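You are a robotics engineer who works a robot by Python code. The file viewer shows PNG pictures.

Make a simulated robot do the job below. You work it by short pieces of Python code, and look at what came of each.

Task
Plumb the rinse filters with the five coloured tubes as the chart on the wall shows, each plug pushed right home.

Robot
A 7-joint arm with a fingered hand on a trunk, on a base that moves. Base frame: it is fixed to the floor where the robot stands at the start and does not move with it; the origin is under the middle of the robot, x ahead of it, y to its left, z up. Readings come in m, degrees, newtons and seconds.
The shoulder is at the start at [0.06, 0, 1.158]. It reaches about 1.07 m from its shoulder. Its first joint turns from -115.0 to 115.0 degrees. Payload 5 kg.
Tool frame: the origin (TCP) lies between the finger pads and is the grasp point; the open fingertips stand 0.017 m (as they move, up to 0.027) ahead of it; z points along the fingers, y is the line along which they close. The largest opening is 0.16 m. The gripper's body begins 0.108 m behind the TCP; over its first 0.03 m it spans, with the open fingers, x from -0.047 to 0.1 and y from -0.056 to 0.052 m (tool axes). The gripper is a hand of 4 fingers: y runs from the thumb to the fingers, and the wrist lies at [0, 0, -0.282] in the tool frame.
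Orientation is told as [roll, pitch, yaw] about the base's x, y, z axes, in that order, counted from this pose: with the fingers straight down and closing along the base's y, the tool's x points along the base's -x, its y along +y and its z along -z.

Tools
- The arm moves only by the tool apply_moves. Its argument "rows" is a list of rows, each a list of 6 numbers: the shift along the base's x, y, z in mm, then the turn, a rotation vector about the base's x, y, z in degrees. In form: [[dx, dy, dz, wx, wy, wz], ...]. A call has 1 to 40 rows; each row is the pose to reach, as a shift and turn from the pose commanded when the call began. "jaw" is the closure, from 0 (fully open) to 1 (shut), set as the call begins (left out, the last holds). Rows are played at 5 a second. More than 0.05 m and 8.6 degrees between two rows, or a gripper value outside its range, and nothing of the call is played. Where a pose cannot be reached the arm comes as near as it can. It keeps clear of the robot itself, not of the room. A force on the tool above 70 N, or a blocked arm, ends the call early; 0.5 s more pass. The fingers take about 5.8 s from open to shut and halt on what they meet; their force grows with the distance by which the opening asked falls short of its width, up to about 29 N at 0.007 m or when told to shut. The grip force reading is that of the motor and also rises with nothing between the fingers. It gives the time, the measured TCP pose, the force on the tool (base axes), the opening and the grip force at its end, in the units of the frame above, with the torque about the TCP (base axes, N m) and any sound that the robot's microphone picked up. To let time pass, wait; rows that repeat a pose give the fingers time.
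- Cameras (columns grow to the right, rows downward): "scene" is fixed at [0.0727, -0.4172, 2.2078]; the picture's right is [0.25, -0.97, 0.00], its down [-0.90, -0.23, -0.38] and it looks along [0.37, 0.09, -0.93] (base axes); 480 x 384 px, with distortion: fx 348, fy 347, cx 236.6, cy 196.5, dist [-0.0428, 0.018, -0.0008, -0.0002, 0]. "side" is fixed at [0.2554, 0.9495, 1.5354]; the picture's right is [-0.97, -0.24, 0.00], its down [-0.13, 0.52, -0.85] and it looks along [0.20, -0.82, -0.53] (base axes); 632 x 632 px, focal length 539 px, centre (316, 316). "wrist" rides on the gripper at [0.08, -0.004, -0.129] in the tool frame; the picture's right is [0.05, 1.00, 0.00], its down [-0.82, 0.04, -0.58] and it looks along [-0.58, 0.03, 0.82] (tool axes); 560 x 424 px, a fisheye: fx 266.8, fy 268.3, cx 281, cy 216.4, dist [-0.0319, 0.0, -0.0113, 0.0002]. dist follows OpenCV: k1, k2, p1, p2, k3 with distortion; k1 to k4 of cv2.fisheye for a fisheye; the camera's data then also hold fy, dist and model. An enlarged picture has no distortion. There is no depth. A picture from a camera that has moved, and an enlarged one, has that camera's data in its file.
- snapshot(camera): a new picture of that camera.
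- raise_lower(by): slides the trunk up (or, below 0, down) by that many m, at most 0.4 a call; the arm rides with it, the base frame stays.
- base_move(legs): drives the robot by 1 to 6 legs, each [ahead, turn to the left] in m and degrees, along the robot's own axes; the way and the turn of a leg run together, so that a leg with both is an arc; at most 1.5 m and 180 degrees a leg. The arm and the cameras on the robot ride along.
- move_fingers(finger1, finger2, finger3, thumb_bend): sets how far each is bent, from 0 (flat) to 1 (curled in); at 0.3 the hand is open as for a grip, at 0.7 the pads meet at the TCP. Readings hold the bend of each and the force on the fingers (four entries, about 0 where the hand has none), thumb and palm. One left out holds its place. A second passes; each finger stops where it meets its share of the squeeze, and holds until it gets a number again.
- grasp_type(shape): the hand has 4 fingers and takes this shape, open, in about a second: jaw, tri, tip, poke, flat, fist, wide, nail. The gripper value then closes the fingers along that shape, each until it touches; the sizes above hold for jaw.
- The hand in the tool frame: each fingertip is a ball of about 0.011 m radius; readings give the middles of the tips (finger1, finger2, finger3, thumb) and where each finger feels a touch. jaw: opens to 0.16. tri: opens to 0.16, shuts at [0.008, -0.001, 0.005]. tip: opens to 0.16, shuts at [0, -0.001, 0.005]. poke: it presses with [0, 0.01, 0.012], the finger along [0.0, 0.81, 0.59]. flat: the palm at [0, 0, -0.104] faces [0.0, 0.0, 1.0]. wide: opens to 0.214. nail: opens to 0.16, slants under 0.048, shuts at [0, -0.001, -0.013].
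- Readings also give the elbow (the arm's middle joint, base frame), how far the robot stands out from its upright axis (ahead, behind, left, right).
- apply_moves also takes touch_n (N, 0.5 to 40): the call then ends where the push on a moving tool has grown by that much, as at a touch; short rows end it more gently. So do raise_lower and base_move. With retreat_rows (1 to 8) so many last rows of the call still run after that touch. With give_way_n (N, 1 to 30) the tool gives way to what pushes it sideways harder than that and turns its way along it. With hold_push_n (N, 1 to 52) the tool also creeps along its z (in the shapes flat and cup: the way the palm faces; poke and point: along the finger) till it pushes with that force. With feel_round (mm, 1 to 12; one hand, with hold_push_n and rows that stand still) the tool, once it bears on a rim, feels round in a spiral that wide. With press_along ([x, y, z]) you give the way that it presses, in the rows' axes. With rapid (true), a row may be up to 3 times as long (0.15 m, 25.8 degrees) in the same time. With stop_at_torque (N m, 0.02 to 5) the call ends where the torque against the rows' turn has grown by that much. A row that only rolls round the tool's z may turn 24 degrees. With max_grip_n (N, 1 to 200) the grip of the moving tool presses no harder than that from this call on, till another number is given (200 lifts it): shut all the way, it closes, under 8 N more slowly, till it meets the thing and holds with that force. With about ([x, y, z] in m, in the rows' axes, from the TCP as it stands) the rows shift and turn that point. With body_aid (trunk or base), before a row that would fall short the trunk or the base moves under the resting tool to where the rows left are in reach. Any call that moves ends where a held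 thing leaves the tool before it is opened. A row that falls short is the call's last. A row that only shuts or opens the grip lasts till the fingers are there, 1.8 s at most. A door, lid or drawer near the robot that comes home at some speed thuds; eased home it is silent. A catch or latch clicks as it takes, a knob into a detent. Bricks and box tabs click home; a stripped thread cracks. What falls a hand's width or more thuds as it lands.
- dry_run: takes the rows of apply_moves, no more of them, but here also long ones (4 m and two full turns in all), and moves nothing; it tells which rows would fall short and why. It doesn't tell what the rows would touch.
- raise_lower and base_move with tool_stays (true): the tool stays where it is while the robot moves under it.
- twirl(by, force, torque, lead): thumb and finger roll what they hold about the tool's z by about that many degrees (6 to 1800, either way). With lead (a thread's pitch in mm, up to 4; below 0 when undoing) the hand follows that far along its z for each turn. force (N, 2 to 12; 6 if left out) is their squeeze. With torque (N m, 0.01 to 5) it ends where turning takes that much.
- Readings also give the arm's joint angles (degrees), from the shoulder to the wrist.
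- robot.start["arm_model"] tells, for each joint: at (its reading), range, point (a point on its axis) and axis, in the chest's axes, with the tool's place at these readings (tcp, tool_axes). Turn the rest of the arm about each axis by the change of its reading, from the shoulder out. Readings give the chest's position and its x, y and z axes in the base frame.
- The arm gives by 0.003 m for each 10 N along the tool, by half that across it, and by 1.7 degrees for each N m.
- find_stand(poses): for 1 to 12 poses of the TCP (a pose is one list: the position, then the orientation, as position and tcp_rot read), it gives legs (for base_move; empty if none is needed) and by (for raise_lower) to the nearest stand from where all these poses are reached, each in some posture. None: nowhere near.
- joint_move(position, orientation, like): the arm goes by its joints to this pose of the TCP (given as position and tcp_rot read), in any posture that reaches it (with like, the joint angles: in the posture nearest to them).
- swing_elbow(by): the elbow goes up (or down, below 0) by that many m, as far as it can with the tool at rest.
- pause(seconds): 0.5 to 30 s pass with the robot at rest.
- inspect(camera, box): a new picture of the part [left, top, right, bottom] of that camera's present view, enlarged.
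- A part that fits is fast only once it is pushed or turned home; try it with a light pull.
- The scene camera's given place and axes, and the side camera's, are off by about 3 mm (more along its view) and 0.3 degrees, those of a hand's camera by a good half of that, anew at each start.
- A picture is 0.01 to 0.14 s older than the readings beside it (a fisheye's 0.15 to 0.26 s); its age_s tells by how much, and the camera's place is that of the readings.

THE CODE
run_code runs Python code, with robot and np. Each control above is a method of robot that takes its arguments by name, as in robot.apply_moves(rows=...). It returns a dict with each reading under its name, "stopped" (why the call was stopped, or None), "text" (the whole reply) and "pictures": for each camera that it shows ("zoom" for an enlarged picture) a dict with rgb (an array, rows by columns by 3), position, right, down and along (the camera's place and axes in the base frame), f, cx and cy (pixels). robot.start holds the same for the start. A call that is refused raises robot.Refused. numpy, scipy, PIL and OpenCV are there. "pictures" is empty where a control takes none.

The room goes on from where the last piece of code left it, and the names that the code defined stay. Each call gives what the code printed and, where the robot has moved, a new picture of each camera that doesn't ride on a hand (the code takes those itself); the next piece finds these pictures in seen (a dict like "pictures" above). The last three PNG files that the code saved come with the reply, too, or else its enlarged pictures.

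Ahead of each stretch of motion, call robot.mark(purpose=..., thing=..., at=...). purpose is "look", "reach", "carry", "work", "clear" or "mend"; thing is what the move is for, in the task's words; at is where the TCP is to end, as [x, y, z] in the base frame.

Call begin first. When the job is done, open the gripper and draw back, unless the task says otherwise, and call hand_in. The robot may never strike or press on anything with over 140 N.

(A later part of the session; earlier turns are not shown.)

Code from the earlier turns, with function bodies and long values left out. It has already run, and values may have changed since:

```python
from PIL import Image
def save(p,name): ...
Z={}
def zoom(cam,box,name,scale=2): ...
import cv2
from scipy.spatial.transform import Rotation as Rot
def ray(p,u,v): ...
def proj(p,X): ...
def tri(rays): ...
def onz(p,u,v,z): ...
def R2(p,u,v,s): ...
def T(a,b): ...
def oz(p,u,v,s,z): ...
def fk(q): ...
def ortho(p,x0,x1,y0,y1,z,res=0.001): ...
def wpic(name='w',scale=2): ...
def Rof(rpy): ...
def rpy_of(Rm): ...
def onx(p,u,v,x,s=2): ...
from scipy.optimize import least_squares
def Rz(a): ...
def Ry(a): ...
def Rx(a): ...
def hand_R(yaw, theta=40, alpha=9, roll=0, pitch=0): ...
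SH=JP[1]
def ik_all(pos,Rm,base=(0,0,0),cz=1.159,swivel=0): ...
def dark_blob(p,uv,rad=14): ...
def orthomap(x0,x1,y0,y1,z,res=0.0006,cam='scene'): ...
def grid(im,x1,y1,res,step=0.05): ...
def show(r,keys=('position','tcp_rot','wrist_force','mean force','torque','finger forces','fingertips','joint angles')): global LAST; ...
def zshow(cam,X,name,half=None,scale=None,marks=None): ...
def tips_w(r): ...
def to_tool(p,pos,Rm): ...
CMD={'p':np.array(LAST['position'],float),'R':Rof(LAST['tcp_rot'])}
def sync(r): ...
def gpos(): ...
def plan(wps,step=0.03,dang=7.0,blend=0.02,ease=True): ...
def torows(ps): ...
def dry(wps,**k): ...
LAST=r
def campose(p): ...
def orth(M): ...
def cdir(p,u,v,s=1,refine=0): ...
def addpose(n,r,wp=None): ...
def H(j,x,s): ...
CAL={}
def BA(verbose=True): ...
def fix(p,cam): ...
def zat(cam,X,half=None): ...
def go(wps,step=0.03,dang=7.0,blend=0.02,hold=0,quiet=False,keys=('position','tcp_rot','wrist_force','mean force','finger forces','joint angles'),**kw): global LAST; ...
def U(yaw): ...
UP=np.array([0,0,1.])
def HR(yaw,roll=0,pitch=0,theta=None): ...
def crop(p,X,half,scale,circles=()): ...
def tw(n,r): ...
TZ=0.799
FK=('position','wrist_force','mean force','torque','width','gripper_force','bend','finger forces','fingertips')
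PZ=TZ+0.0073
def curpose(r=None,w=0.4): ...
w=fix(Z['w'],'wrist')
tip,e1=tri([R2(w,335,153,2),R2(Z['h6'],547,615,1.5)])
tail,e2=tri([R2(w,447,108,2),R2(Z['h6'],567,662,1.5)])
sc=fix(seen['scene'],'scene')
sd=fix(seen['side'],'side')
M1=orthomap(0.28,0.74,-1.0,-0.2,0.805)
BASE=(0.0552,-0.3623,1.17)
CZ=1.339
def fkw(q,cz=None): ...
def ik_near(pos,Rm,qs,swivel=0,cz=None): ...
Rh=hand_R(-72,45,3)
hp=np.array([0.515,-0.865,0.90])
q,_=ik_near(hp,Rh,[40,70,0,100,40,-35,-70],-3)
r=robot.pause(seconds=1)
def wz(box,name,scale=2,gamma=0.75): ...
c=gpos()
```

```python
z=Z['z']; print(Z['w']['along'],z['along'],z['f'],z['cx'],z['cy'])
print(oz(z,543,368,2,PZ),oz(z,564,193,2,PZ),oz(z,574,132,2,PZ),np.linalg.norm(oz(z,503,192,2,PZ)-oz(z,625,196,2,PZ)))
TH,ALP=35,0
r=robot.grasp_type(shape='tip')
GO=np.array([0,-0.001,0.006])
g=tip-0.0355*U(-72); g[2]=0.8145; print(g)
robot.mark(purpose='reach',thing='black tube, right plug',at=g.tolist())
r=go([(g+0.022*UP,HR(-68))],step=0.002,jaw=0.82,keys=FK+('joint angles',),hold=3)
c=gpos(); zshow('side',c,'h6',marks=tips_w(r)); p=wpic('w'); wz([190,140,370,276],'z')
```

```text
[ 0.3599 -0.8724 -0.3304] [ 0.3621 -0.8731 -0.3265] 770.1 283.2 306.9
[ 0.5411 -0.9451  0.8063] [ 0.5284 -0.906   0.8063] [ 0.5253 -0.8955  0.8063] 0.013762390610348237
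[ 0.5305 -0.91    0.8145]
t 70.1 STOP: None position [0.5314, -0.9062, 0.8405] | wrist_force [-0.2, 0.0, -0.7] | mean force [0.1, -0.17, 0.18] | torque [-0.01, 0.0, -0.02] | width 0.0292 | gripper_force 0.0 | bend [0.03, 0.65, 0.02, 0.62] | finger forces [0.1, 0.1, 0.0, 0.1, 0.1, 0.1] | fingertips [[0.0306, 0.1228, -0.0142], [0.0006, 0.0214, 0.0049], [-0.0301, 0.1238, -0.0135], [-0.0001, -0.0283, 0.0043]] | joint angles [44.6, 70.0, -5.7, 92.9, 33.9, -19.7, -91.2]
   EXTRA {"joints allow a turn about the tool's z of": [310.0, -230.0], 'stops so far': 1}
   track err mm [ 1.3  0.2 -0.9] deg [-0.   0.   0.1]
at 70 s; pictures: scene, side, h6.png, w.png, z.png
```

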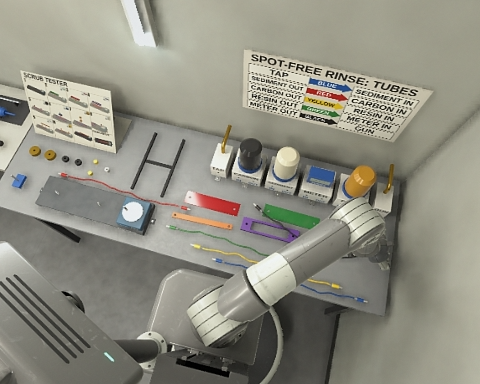

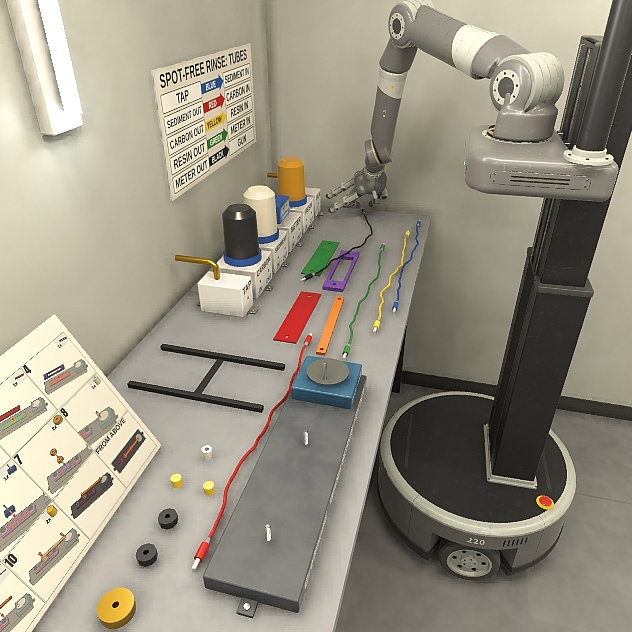

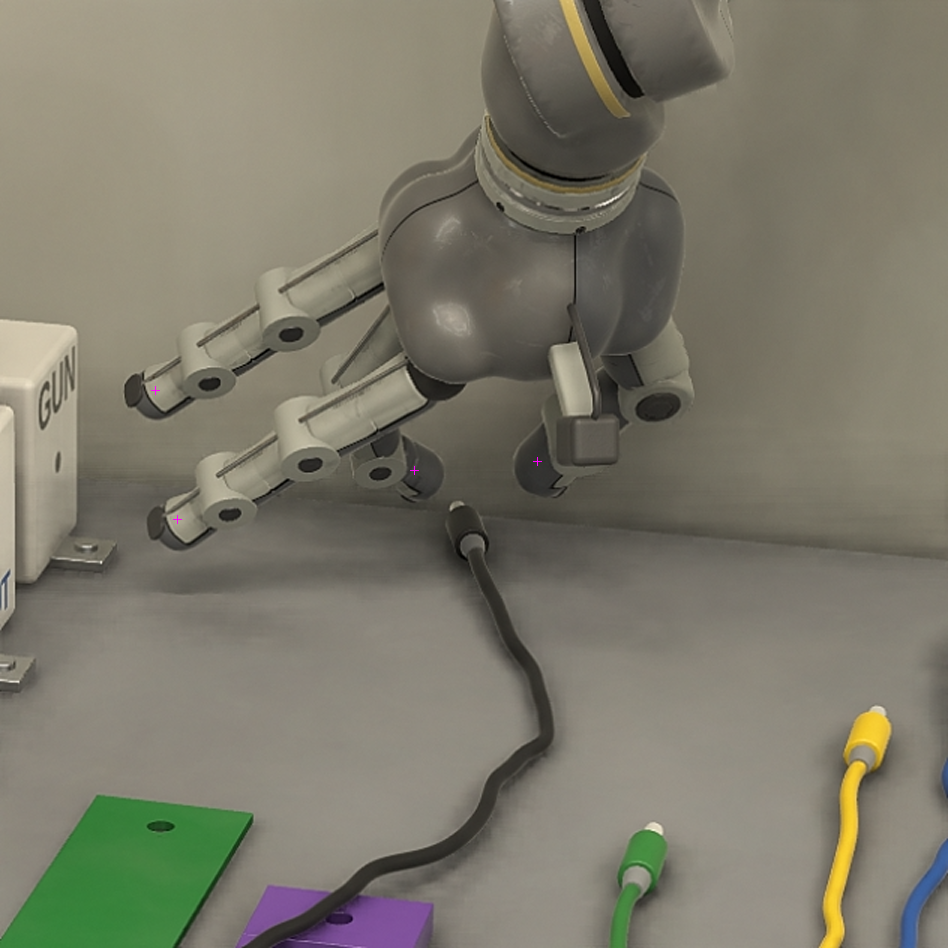

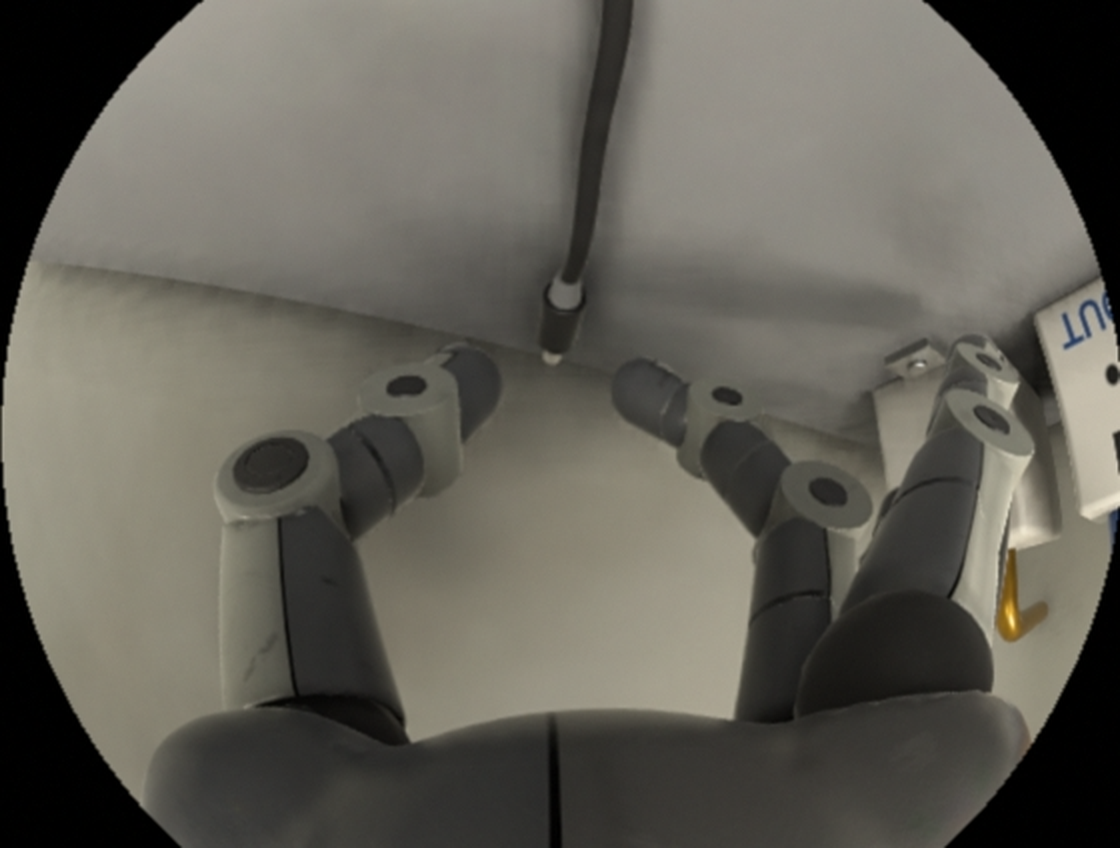

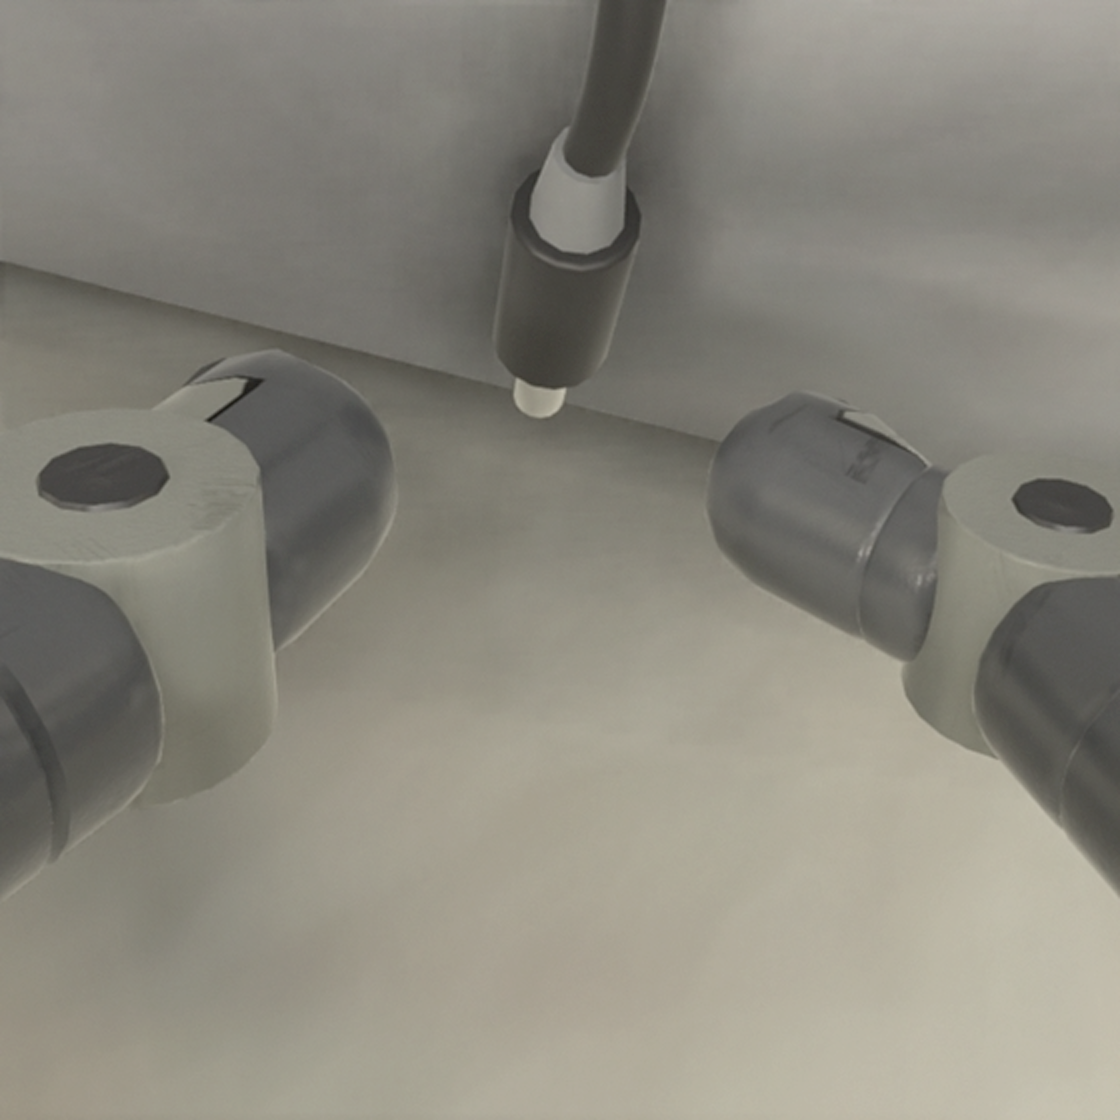

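```python
def wtool(p):
    c=dict(p); c['position']=CAL['wrist'][0]; c['right'],c['down'],c['along']=CAL['wrist'][1].T; return c
def wworld(p):
    c=dict(p); c['position']=CMD['p']+CMD['R']@CAL['wrist'][0]; c['right'],c['down'],c['along']=(CMD['R']@CAL['wrist'][1]).T; return c
curpose()
PZ=TZ+0.007
z=wworld(Z['z'])
rear=oz(z,576,216,2,PZ); tp_=oz(z,538,399,2,PZ); print(rear,tp_,np.degrees(np.arctan2(*(tp_-rear)[[1,0]])),np.linalg.norm(oz(z,511,212,2,PZ)-oz(z,641,220,2,PZ)))
zt=wtool(Z['z']); print(proj(zt,np.array(r['fingertips'])[[1,3]])*2, onx(zt,397,482,0),onx(zt,707,490,0))
GO=np.array([0,-0.002,0.005])
g=rear+0.0065*U(-72); g[2]=0.8145; print(g,gpos())
r=go([(g+0.004*UP,HR(-67.5),0.005),(g-0.006*UP,None,0.0015)],touch_n=2.5,keys=FK)
print(tips_w(r))
c=gpos(); zshow('side',c,'h6',half=26,marks=tips_w(r)); wz([190,140,370,276],'z')
```

```text
[ 0.5299 -0.9077  0.806 ] [ 0.5429 -0.9477  0.806 ] -72.02459512739969 0.013777741729029592
[[792.0674 495.8353]
 [293.9323 483.8273]] [ 0.     -0.0182  0.0054] [0.     0.013  0.0064]
[ 0.5319 -0.9139  0.8145] [ 0.5299 -0.9097  0.837 ]
t 72.5 STOP: stopped in row 9: the force on the tool changed by as much as was asked; the commanded pose now lies on the row's line, as far along as the tool got position [0.5334, -0.9109, 0.8177] | wrist_force [0.0, 0.2, 0.8] | torque [-0.03, 0.01, 0.02] | width 0.0292 | gripper_force 0.1 | bend [0.01, 0.63, 0.01, 0.62] | finger forces [0.0, 0.1, 0.1, 0.0, 1.1, 0.0] | fingertips [[0.0291, 0.1255, -0.0152], [-0.0001, 0.0241, 0.0061], [-0.0305, 0.1243, -0.0147], [-0.0005, -0.0277, 0.0032]]
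   EXTRA {'touch': [None, None, None, [0.0084, -0.0302, 0.0191]], "joints allow a turn about the tool's z of": [290.0, -230.0], 'stops so far': 1, 'stopped in row 9': "the force on the tool changed by as much as was asked; the commanded pose now lies on the row's line, as far along as the tool got"}
   track err mm [0. 0. 0.] deg [0. 0. 0.]
[[ 0.6368 -0.8327  0.8133]
 [ 0.557  -0.905   0.8127]
 [ 0.6546 -0.8785  0.8471]
 [ 0.5087 -0.9236  0.8154]]
at 72 s; pictures: scene, side, h6.png, z.png
```

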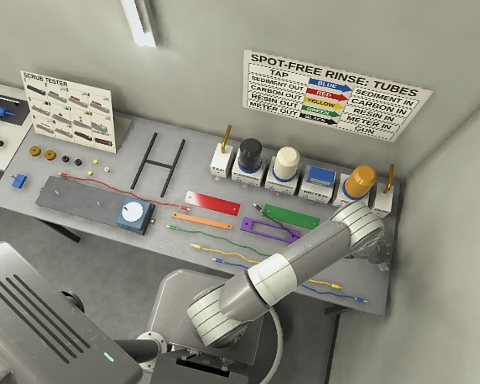

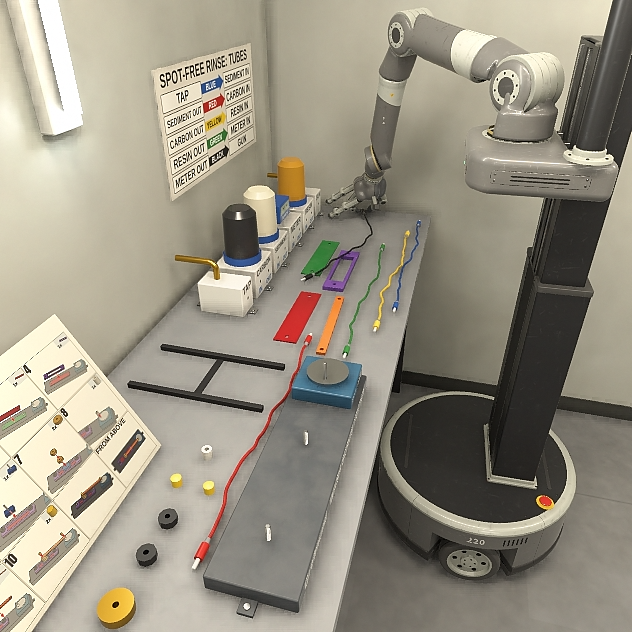

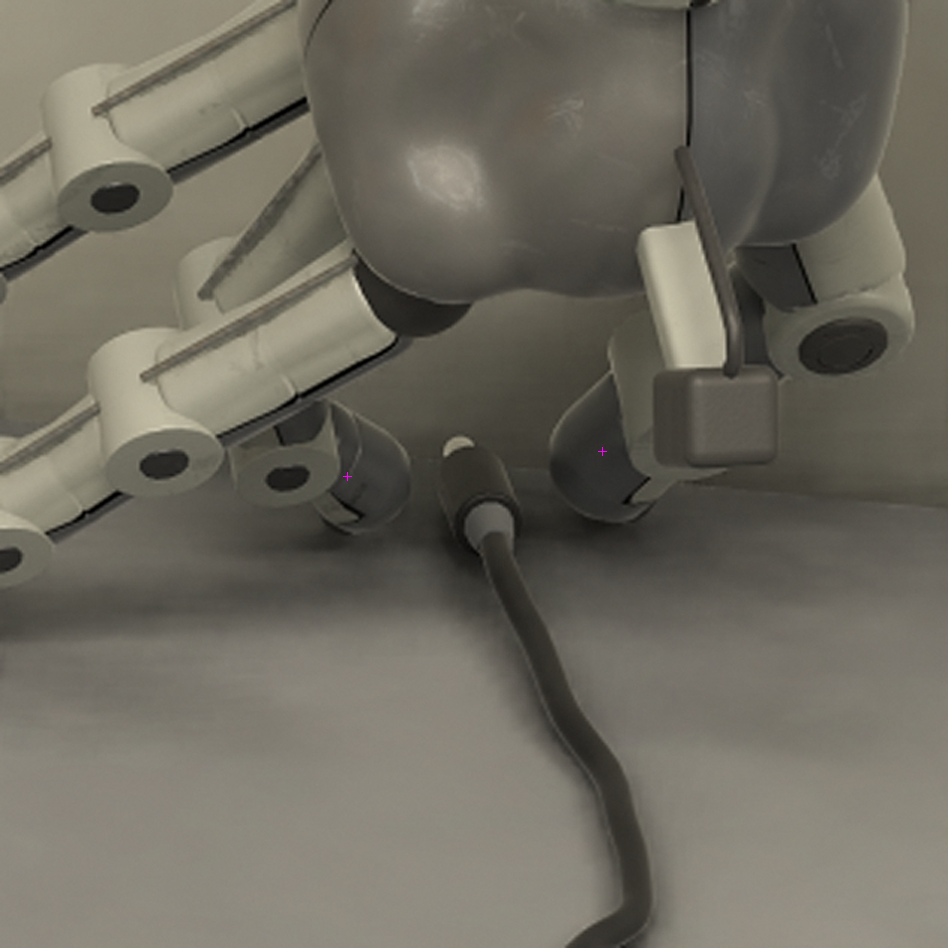

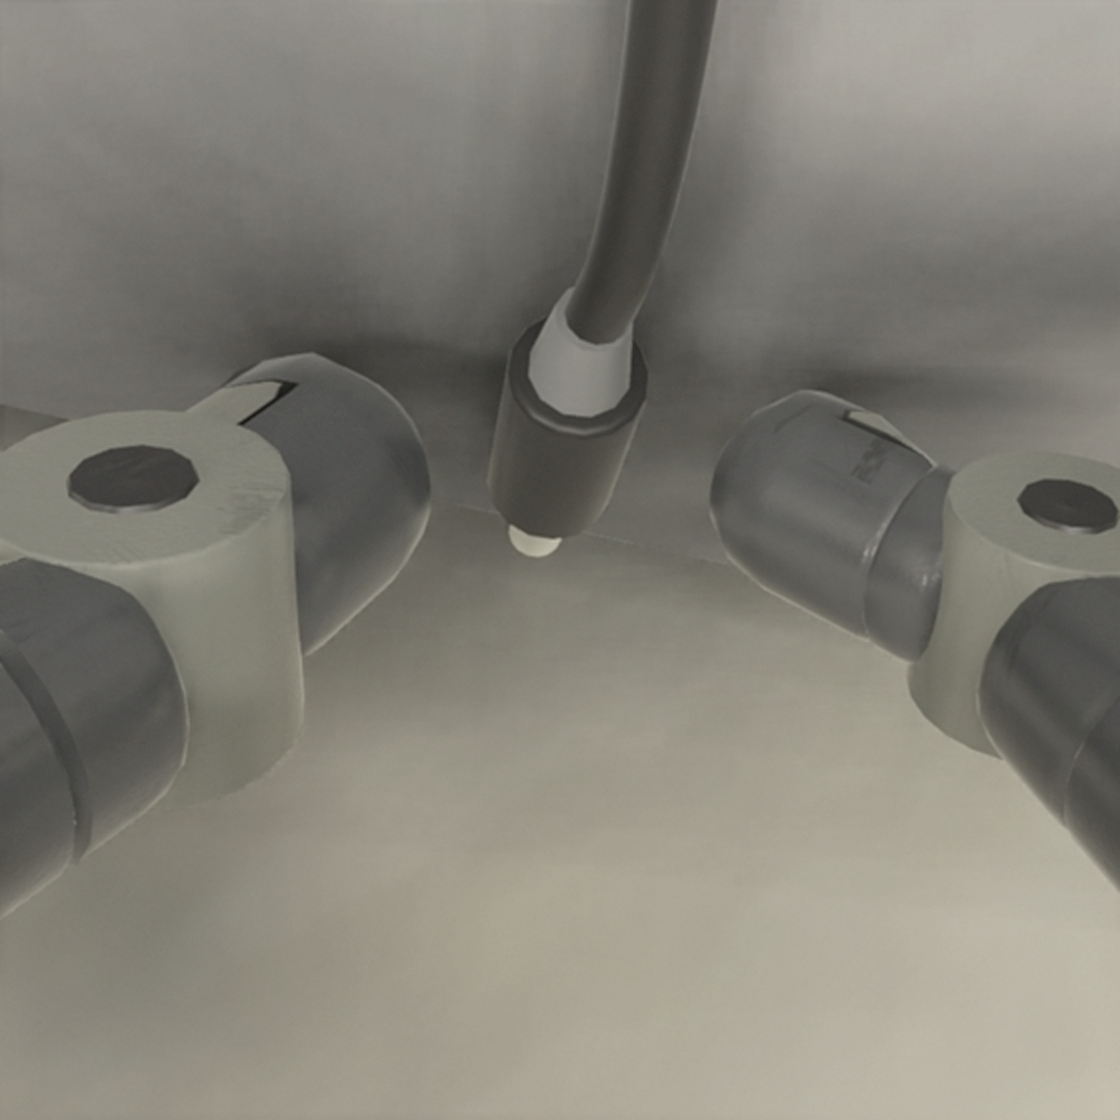

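```python
r=go([(gpos()-0.0004*UP,None)],hold=5,jaw=1.0,max_grip_n=16,keys=FK)
print(tips_w(r))
c=gpos(); zshow('side',c,'h6',half=26,marks=tips_w(r)); wz([190,140,370,276],'z')
```

```text
t 74.9 STOP: None position [0.5325, -0.9112, 0.8208] | wrist_force [0.6, 0.7, 2.7] | mean force [0.14, 0.13, 2.57] | torque [0.06, -0.08, -0.03] | width 0.0057 | gripper_force 5.7 | bend [0.1, 0.7, 0.09, 0.67] | finger forces [0.6, 3.8, 0.0, 0.1, 3.7, 0.1] | fingertips [[0.03, 0.1162, -0.008], [0.0001, 0.01, 0.0051], [-0.03, 0.1159, -0.0071], [-0.0004, -0.017, 0.0038]]
   EXTRA {'touch': [[0.0356, 0.1159, 0.0005], [0.0025, 0.0026, 0.0103], None, [0.0031, -0.0078, 0.0095]], "joints allow a turn about the tool's z of": [290.0, -230.0], 'stops so far': 1}
   track err mm [-0.9 -0.3  3.5] deg [ 0.2 -0.1 -0.1]
[[ 0.6288 -0.8398  0.8104]
 [ 0.5428 -0.91    0.8166]
 [ 0.6474 -0.8859  0.844 ]
 [ 0.5177 -0.92    0.8179]]
at 75 s; pictures: scene, side, h6.png, z.png
```

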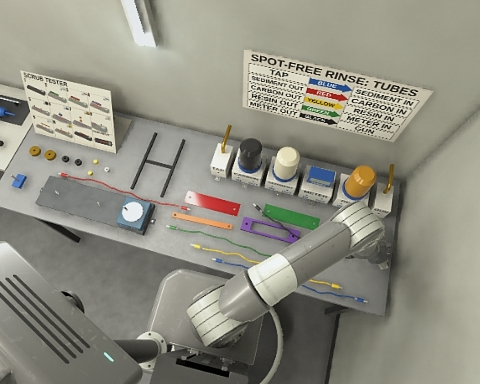

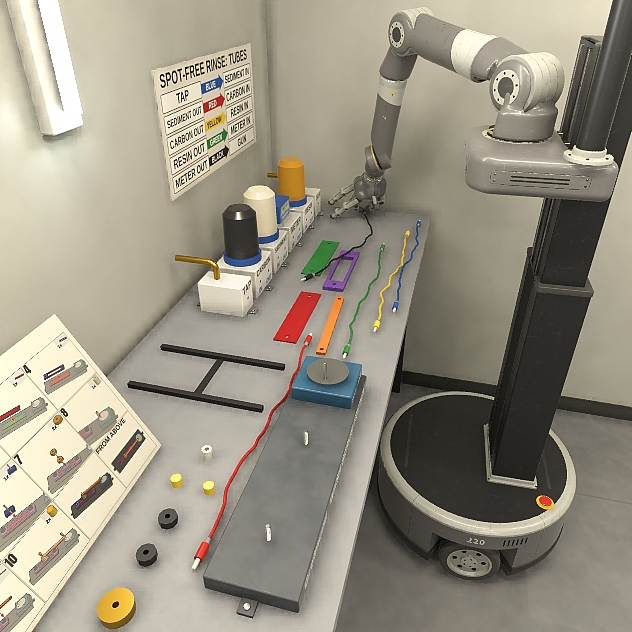

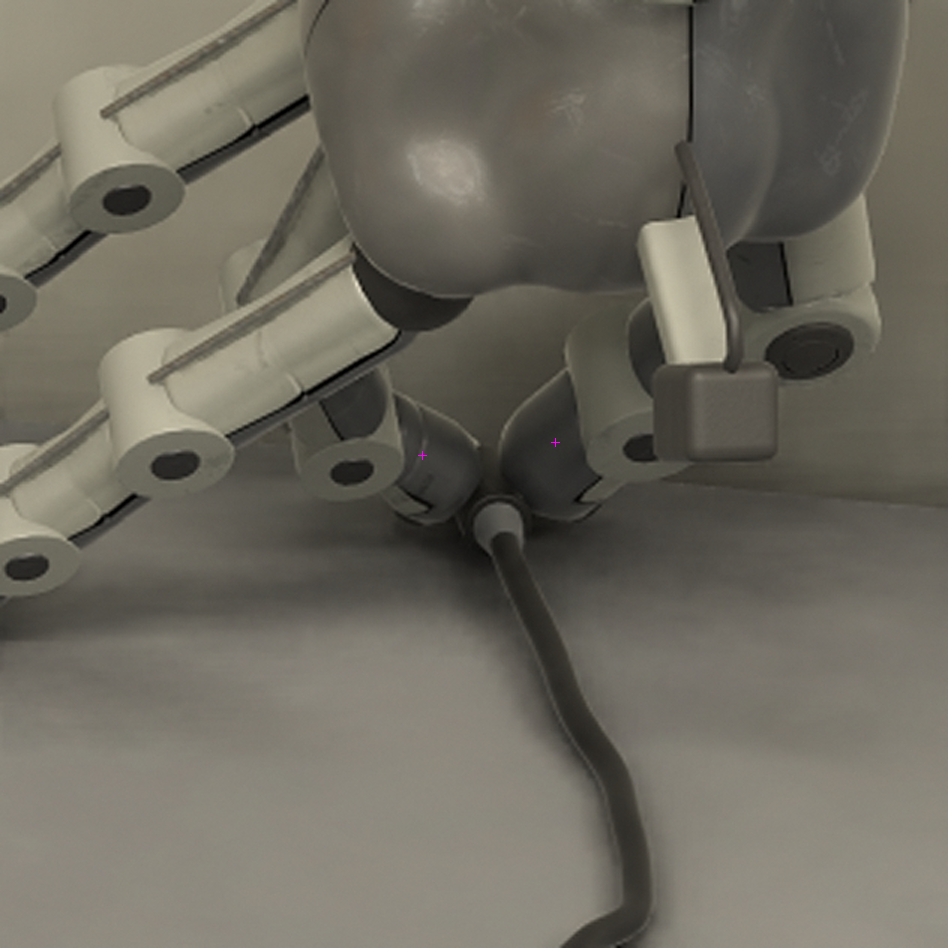

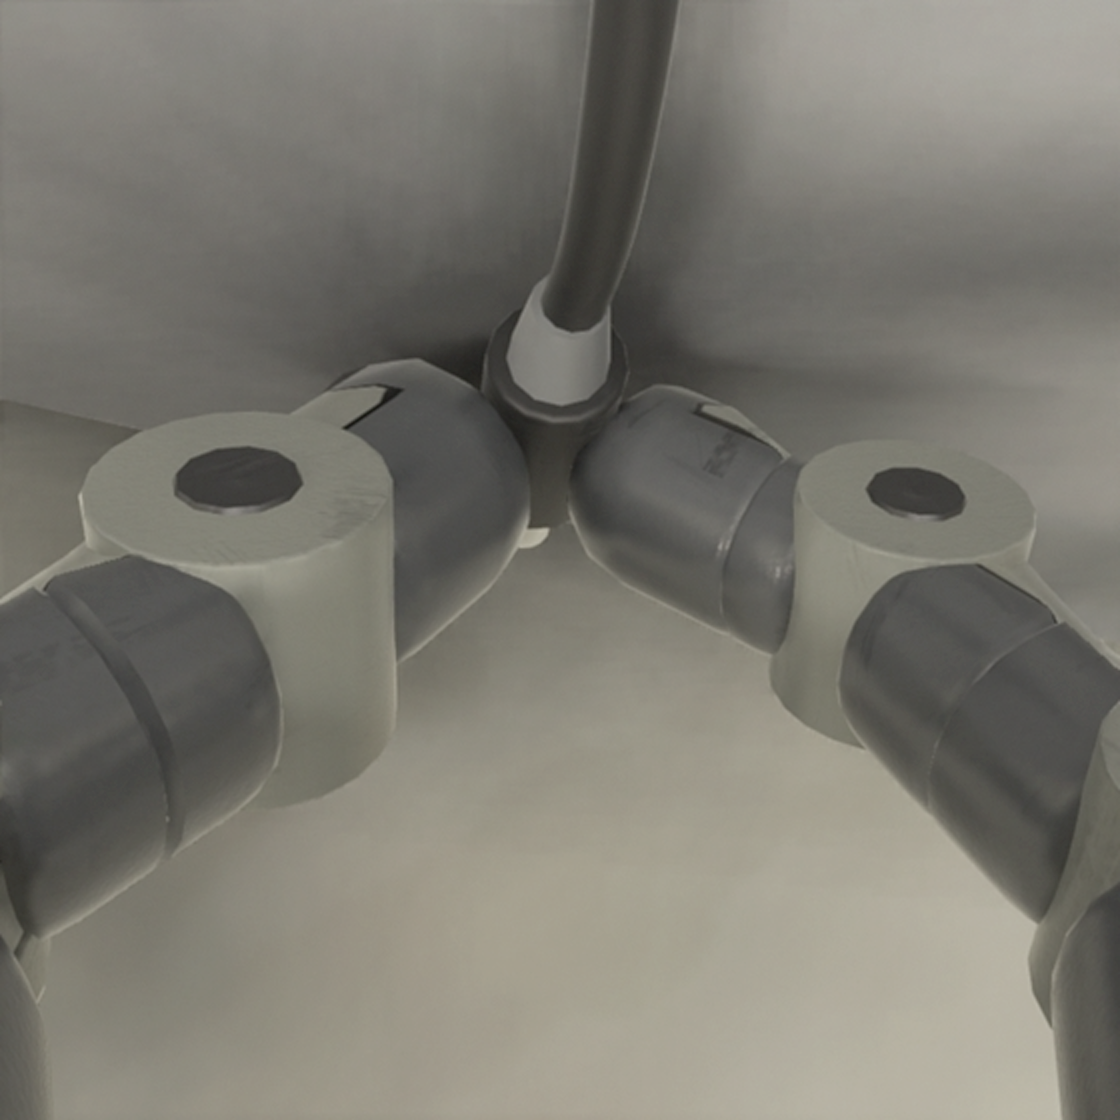

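```python
curpose(w=0.4)
robot.mark(purpose='mend',thing='black tube, right plug',at=[0.532,-0.913,0.815])
r=go([(gpos()+0.025*UP,None)],step=0.008,jaw=0.82,quiet=True)
r=robot.grasp_type(shape='nail')
TH,ALP=36,8
GO=np.array([0,-0.002,-0.0125])
r=go([(gpos()*[0,0,1]+[0.5315,-0.913,0],HR(-63.5))],step=0.002,dang=1.5,jaw=0.82,hold=5,keys=FK+('joint angles',))
curpose()
c=gpos(); zshow('side',c,'h6',half=36,marks=tips_w(r)); p=wpic('w'); wz([190,140,370,276],'z')
```

```text
track err mm [-1.2  1.2  1.7] deg [0.2 0.  0.1]
t 80.2 STOP: None position [0.5382, -0.9172, 0.8447] | wrist_force [0.8, 0.1, -0.3] | mean force [0.28, -0.06, -0.03] | torque [0.02, 0.01, -0.02] | width 0.0307 | gripper_force 0.1 | bend [0.01, 0.68, 0.03, 0.53] | finger forces [0.0, 0.0, 0.1, 0.0, 0.0, 0.0] | fingertips [[0.03, 0.1252, -0.0158], [0.0, 0.0252, -0.0115], [-0.0303, 0.1224, -0.012], [-0.0003, -0.0274, -0.0137]] | joint angles [61.9, 70.3, 8.7, 93.2, 11.5, -23.1, -89.7]
   EXTRA {"joints allow a turn about the tool's z of": [230.0, -220.0], 'stops so far': 1}
   track err mm [0.2 0.5 0.5] deg [-0.1 -0.  -0.1]
at 80 s; pictures: scene, side, h6.png, w.png, z.png
```

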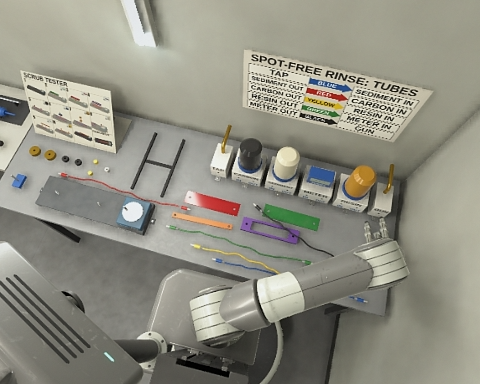

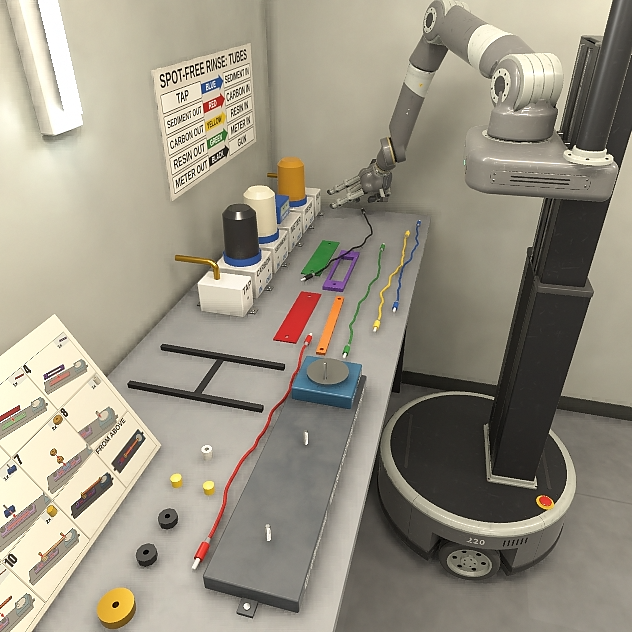

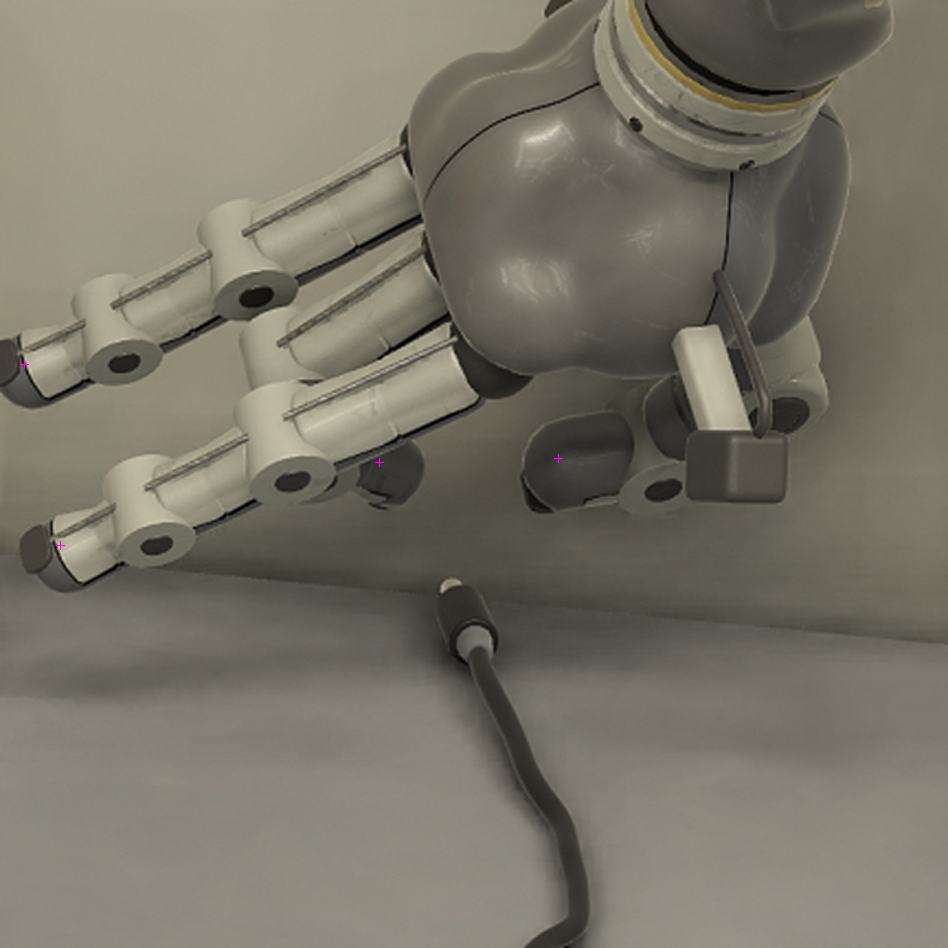

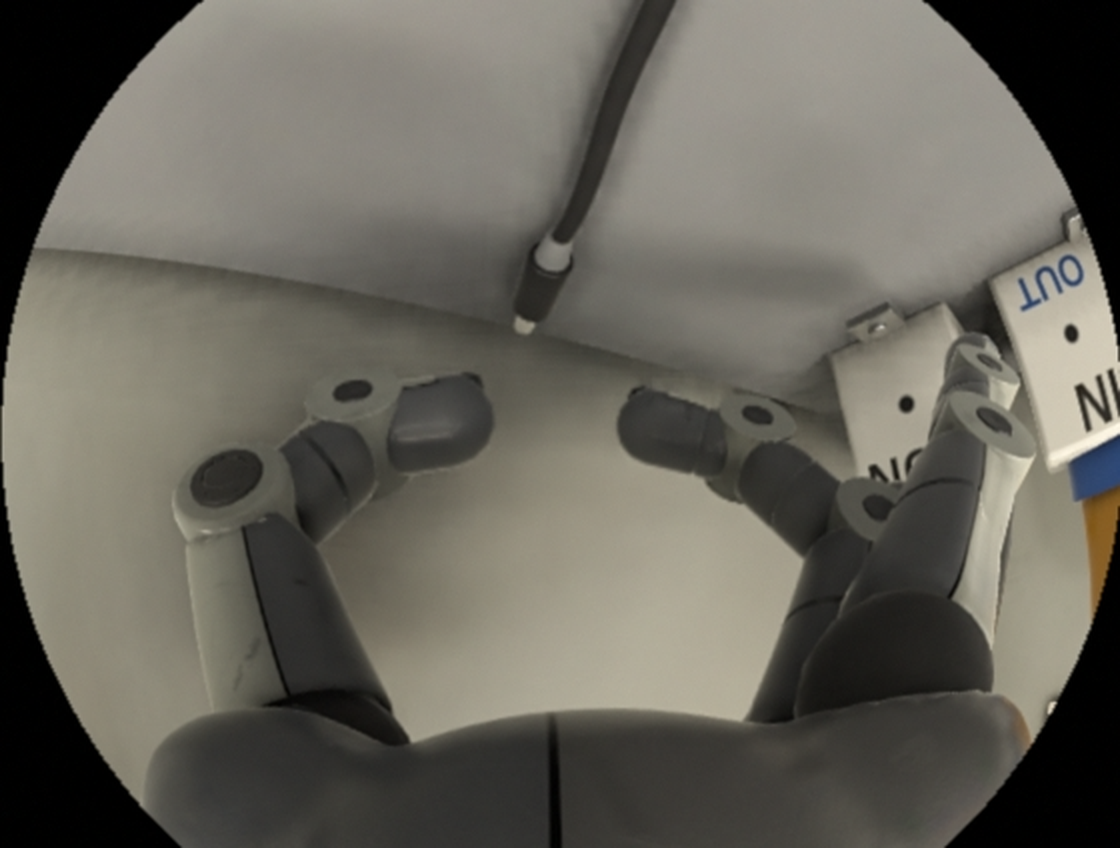

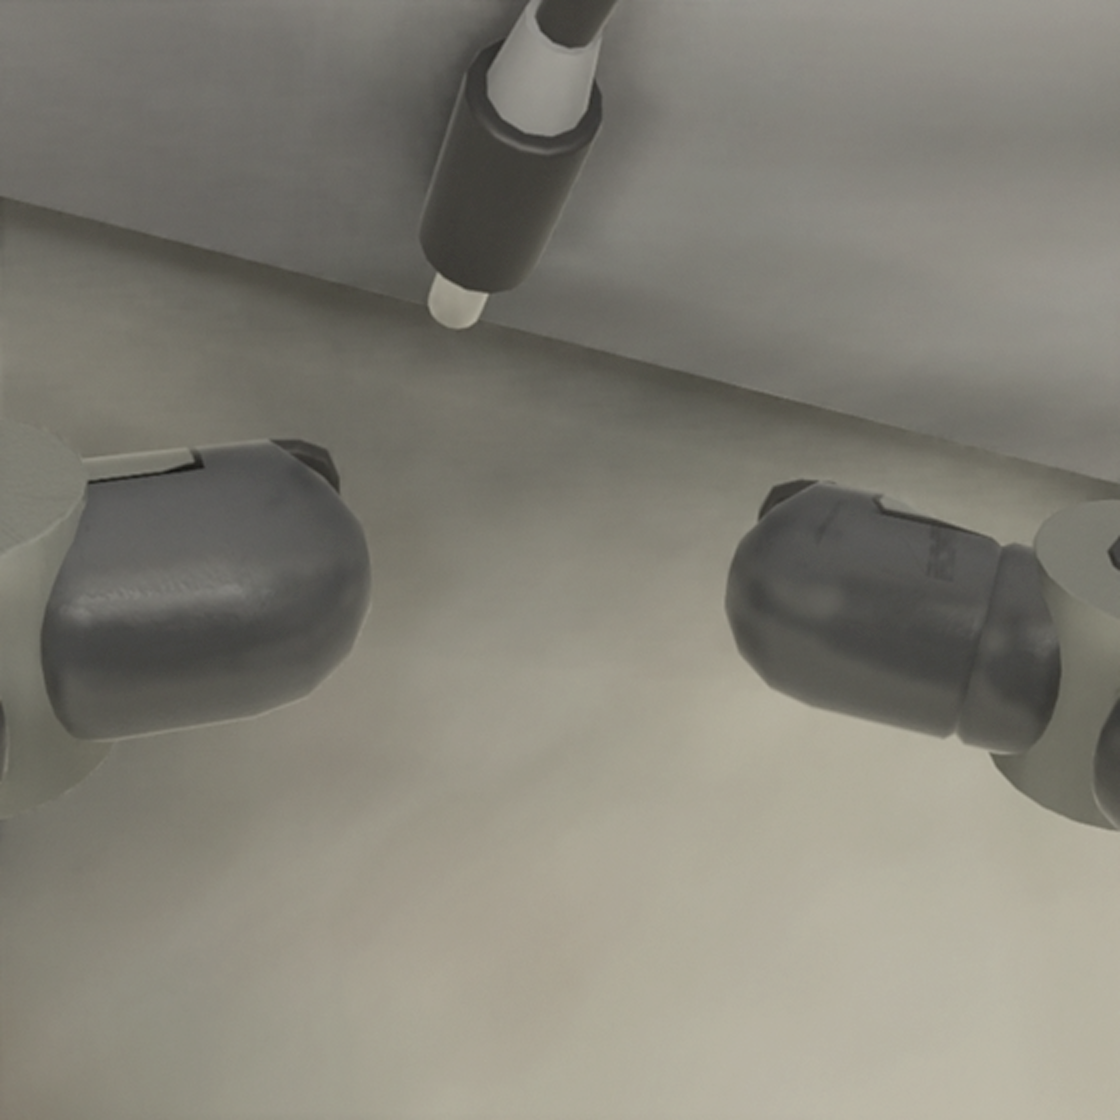

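```python
z=wworld(Z['z']); zt=wtool(Z['z'])
rear=oz(z,535,97,2,PZ); tp_=oz(z,455,307,2,PZ); yw=np.degrees(np.arctan2(*(tp_-rear)[[1,0]])); print(rear,tp_,yw)
gap=(onx(zt,370,575,0)+onx(zt,725,598,0))/2; print(gap)
GO=np.array([0,gap[1]+0.001,-0.0125])
g=rear+0.0065*U(yw); g[2]=0.8155; print(g,gpos())
robot.mark(purpose='reach',thing='black tube, right plug',at=g.tolist())
r=go([(g+0.004*UP,HR(yw+8.5),0.005),(g-0.007*UP,None,0.0015)],touch_n=3,keys=FK)
print(tips_w(r)); wz([190,140,370,276],'z0')
r=go([(gpos()-0.0012*UP,None)],hold=5,jaw=1.0,max_grip_n=8,keys=FK)
print(tips_w(r))
c=gpos(); zshow('side',c,'h6',half=26,marks=tips_w(r)); wz([190,140,370,276],'z')
```

```text
[ 0.5295 -0.9065  0.806 ] [ 0.5424 -0.9448  0.806 ] -71.28439799509128
[ 0.     -0.0031 -0.0119]
[ 0.5315 -0.9127  0.8155] [ 0.5315 -0.9128  0.8542]
t 83.4 STOP: stopped in row 13: the force on the tool changed by as much as was asked; the commanded pose now lies on the row's line, as far along as the tool got position [0.5371, -0.9178, 0.8064] | wrist_force [-0.9, 0.3, 2.1] | torque [0.04, 0.08, 0.0] | width 0.0295 | gripper_force 0.0 | bend [0.01, 0.68, 0.03, 0.53] | finger forces [0.0, 0.0, 0.0, 0.0, 2.2, 0.1] | fingertips [[0.03, 0.1252, -0.0158], [0.0, 0.0252, -0.0115], [-0.0303, 0.1224, -0.012], [0.0003, -0.0278, -0.013]]
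   EXTRA {'touch': [None, None, None, [0.0074, -0.0285, -0.0023]], "joints allow a turn about the tool's z of": [200.0, -220.0], 'stops so far': 1, 'stopped in row 13': "the force on the tool changed by as much as was asked; the commanded pose now lies on the row's line, as far along as the tool got"}
   track err mm [0. 0. 0.] deg [0. 0. 0.]
[[ 0.6256 -0.8234  0.8155]
 [ 0.5539 -0.8994  0.8185]
 [ 0.6469 -0.87    0.8476]
 [ 0.5085 -0.9262  0.8135]]
t 85.0 STOP: None position [0.5373, -0.9155, 0.805] | wrist_force [0.3, 0.0, 1.3] | mean force [-0.47, -0.25, 2.17] | torque [0.15, -0.14, 0.01] | width 0.0077 | gripper_force 4.7 | bend [0.06, 0.74, 0.1, 0.57] | finger forces [1.8, 2.8, 0.0, 0.0, 2.6, 0.0] | fingertips [[0.0298, 0.1196, -0.0105], [-0.0001, 0.0121, -0.0134], [-0.0301, 0.1151, -0.0053], [0.0005, -0.0193, -0.0131]]
   EXTRA {'touch': [[0.0358, 0.1182, -0.0028], [0.0018, 0.0045, -0.0069], None, [-0.0004, -0.0094, -0.0047]], "joints allow a turn about the tool's z of": [200.0, -220.0], 'stops so far': 1}
   track err mm [ 0.2  2.3 -0.2] deg [-0.  -0.2 -0.1]
[[ 0.6233 -0.8267  0.8096]
 [ 0.5423 -0.9031  0.8172]
 [ 0.6435 -0.8746  0.8402]
 [ 0.5157 -0.9193  0.813 ]]
at 85 s; pictures: scene, side, z0.png, h6.png, z.png
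```

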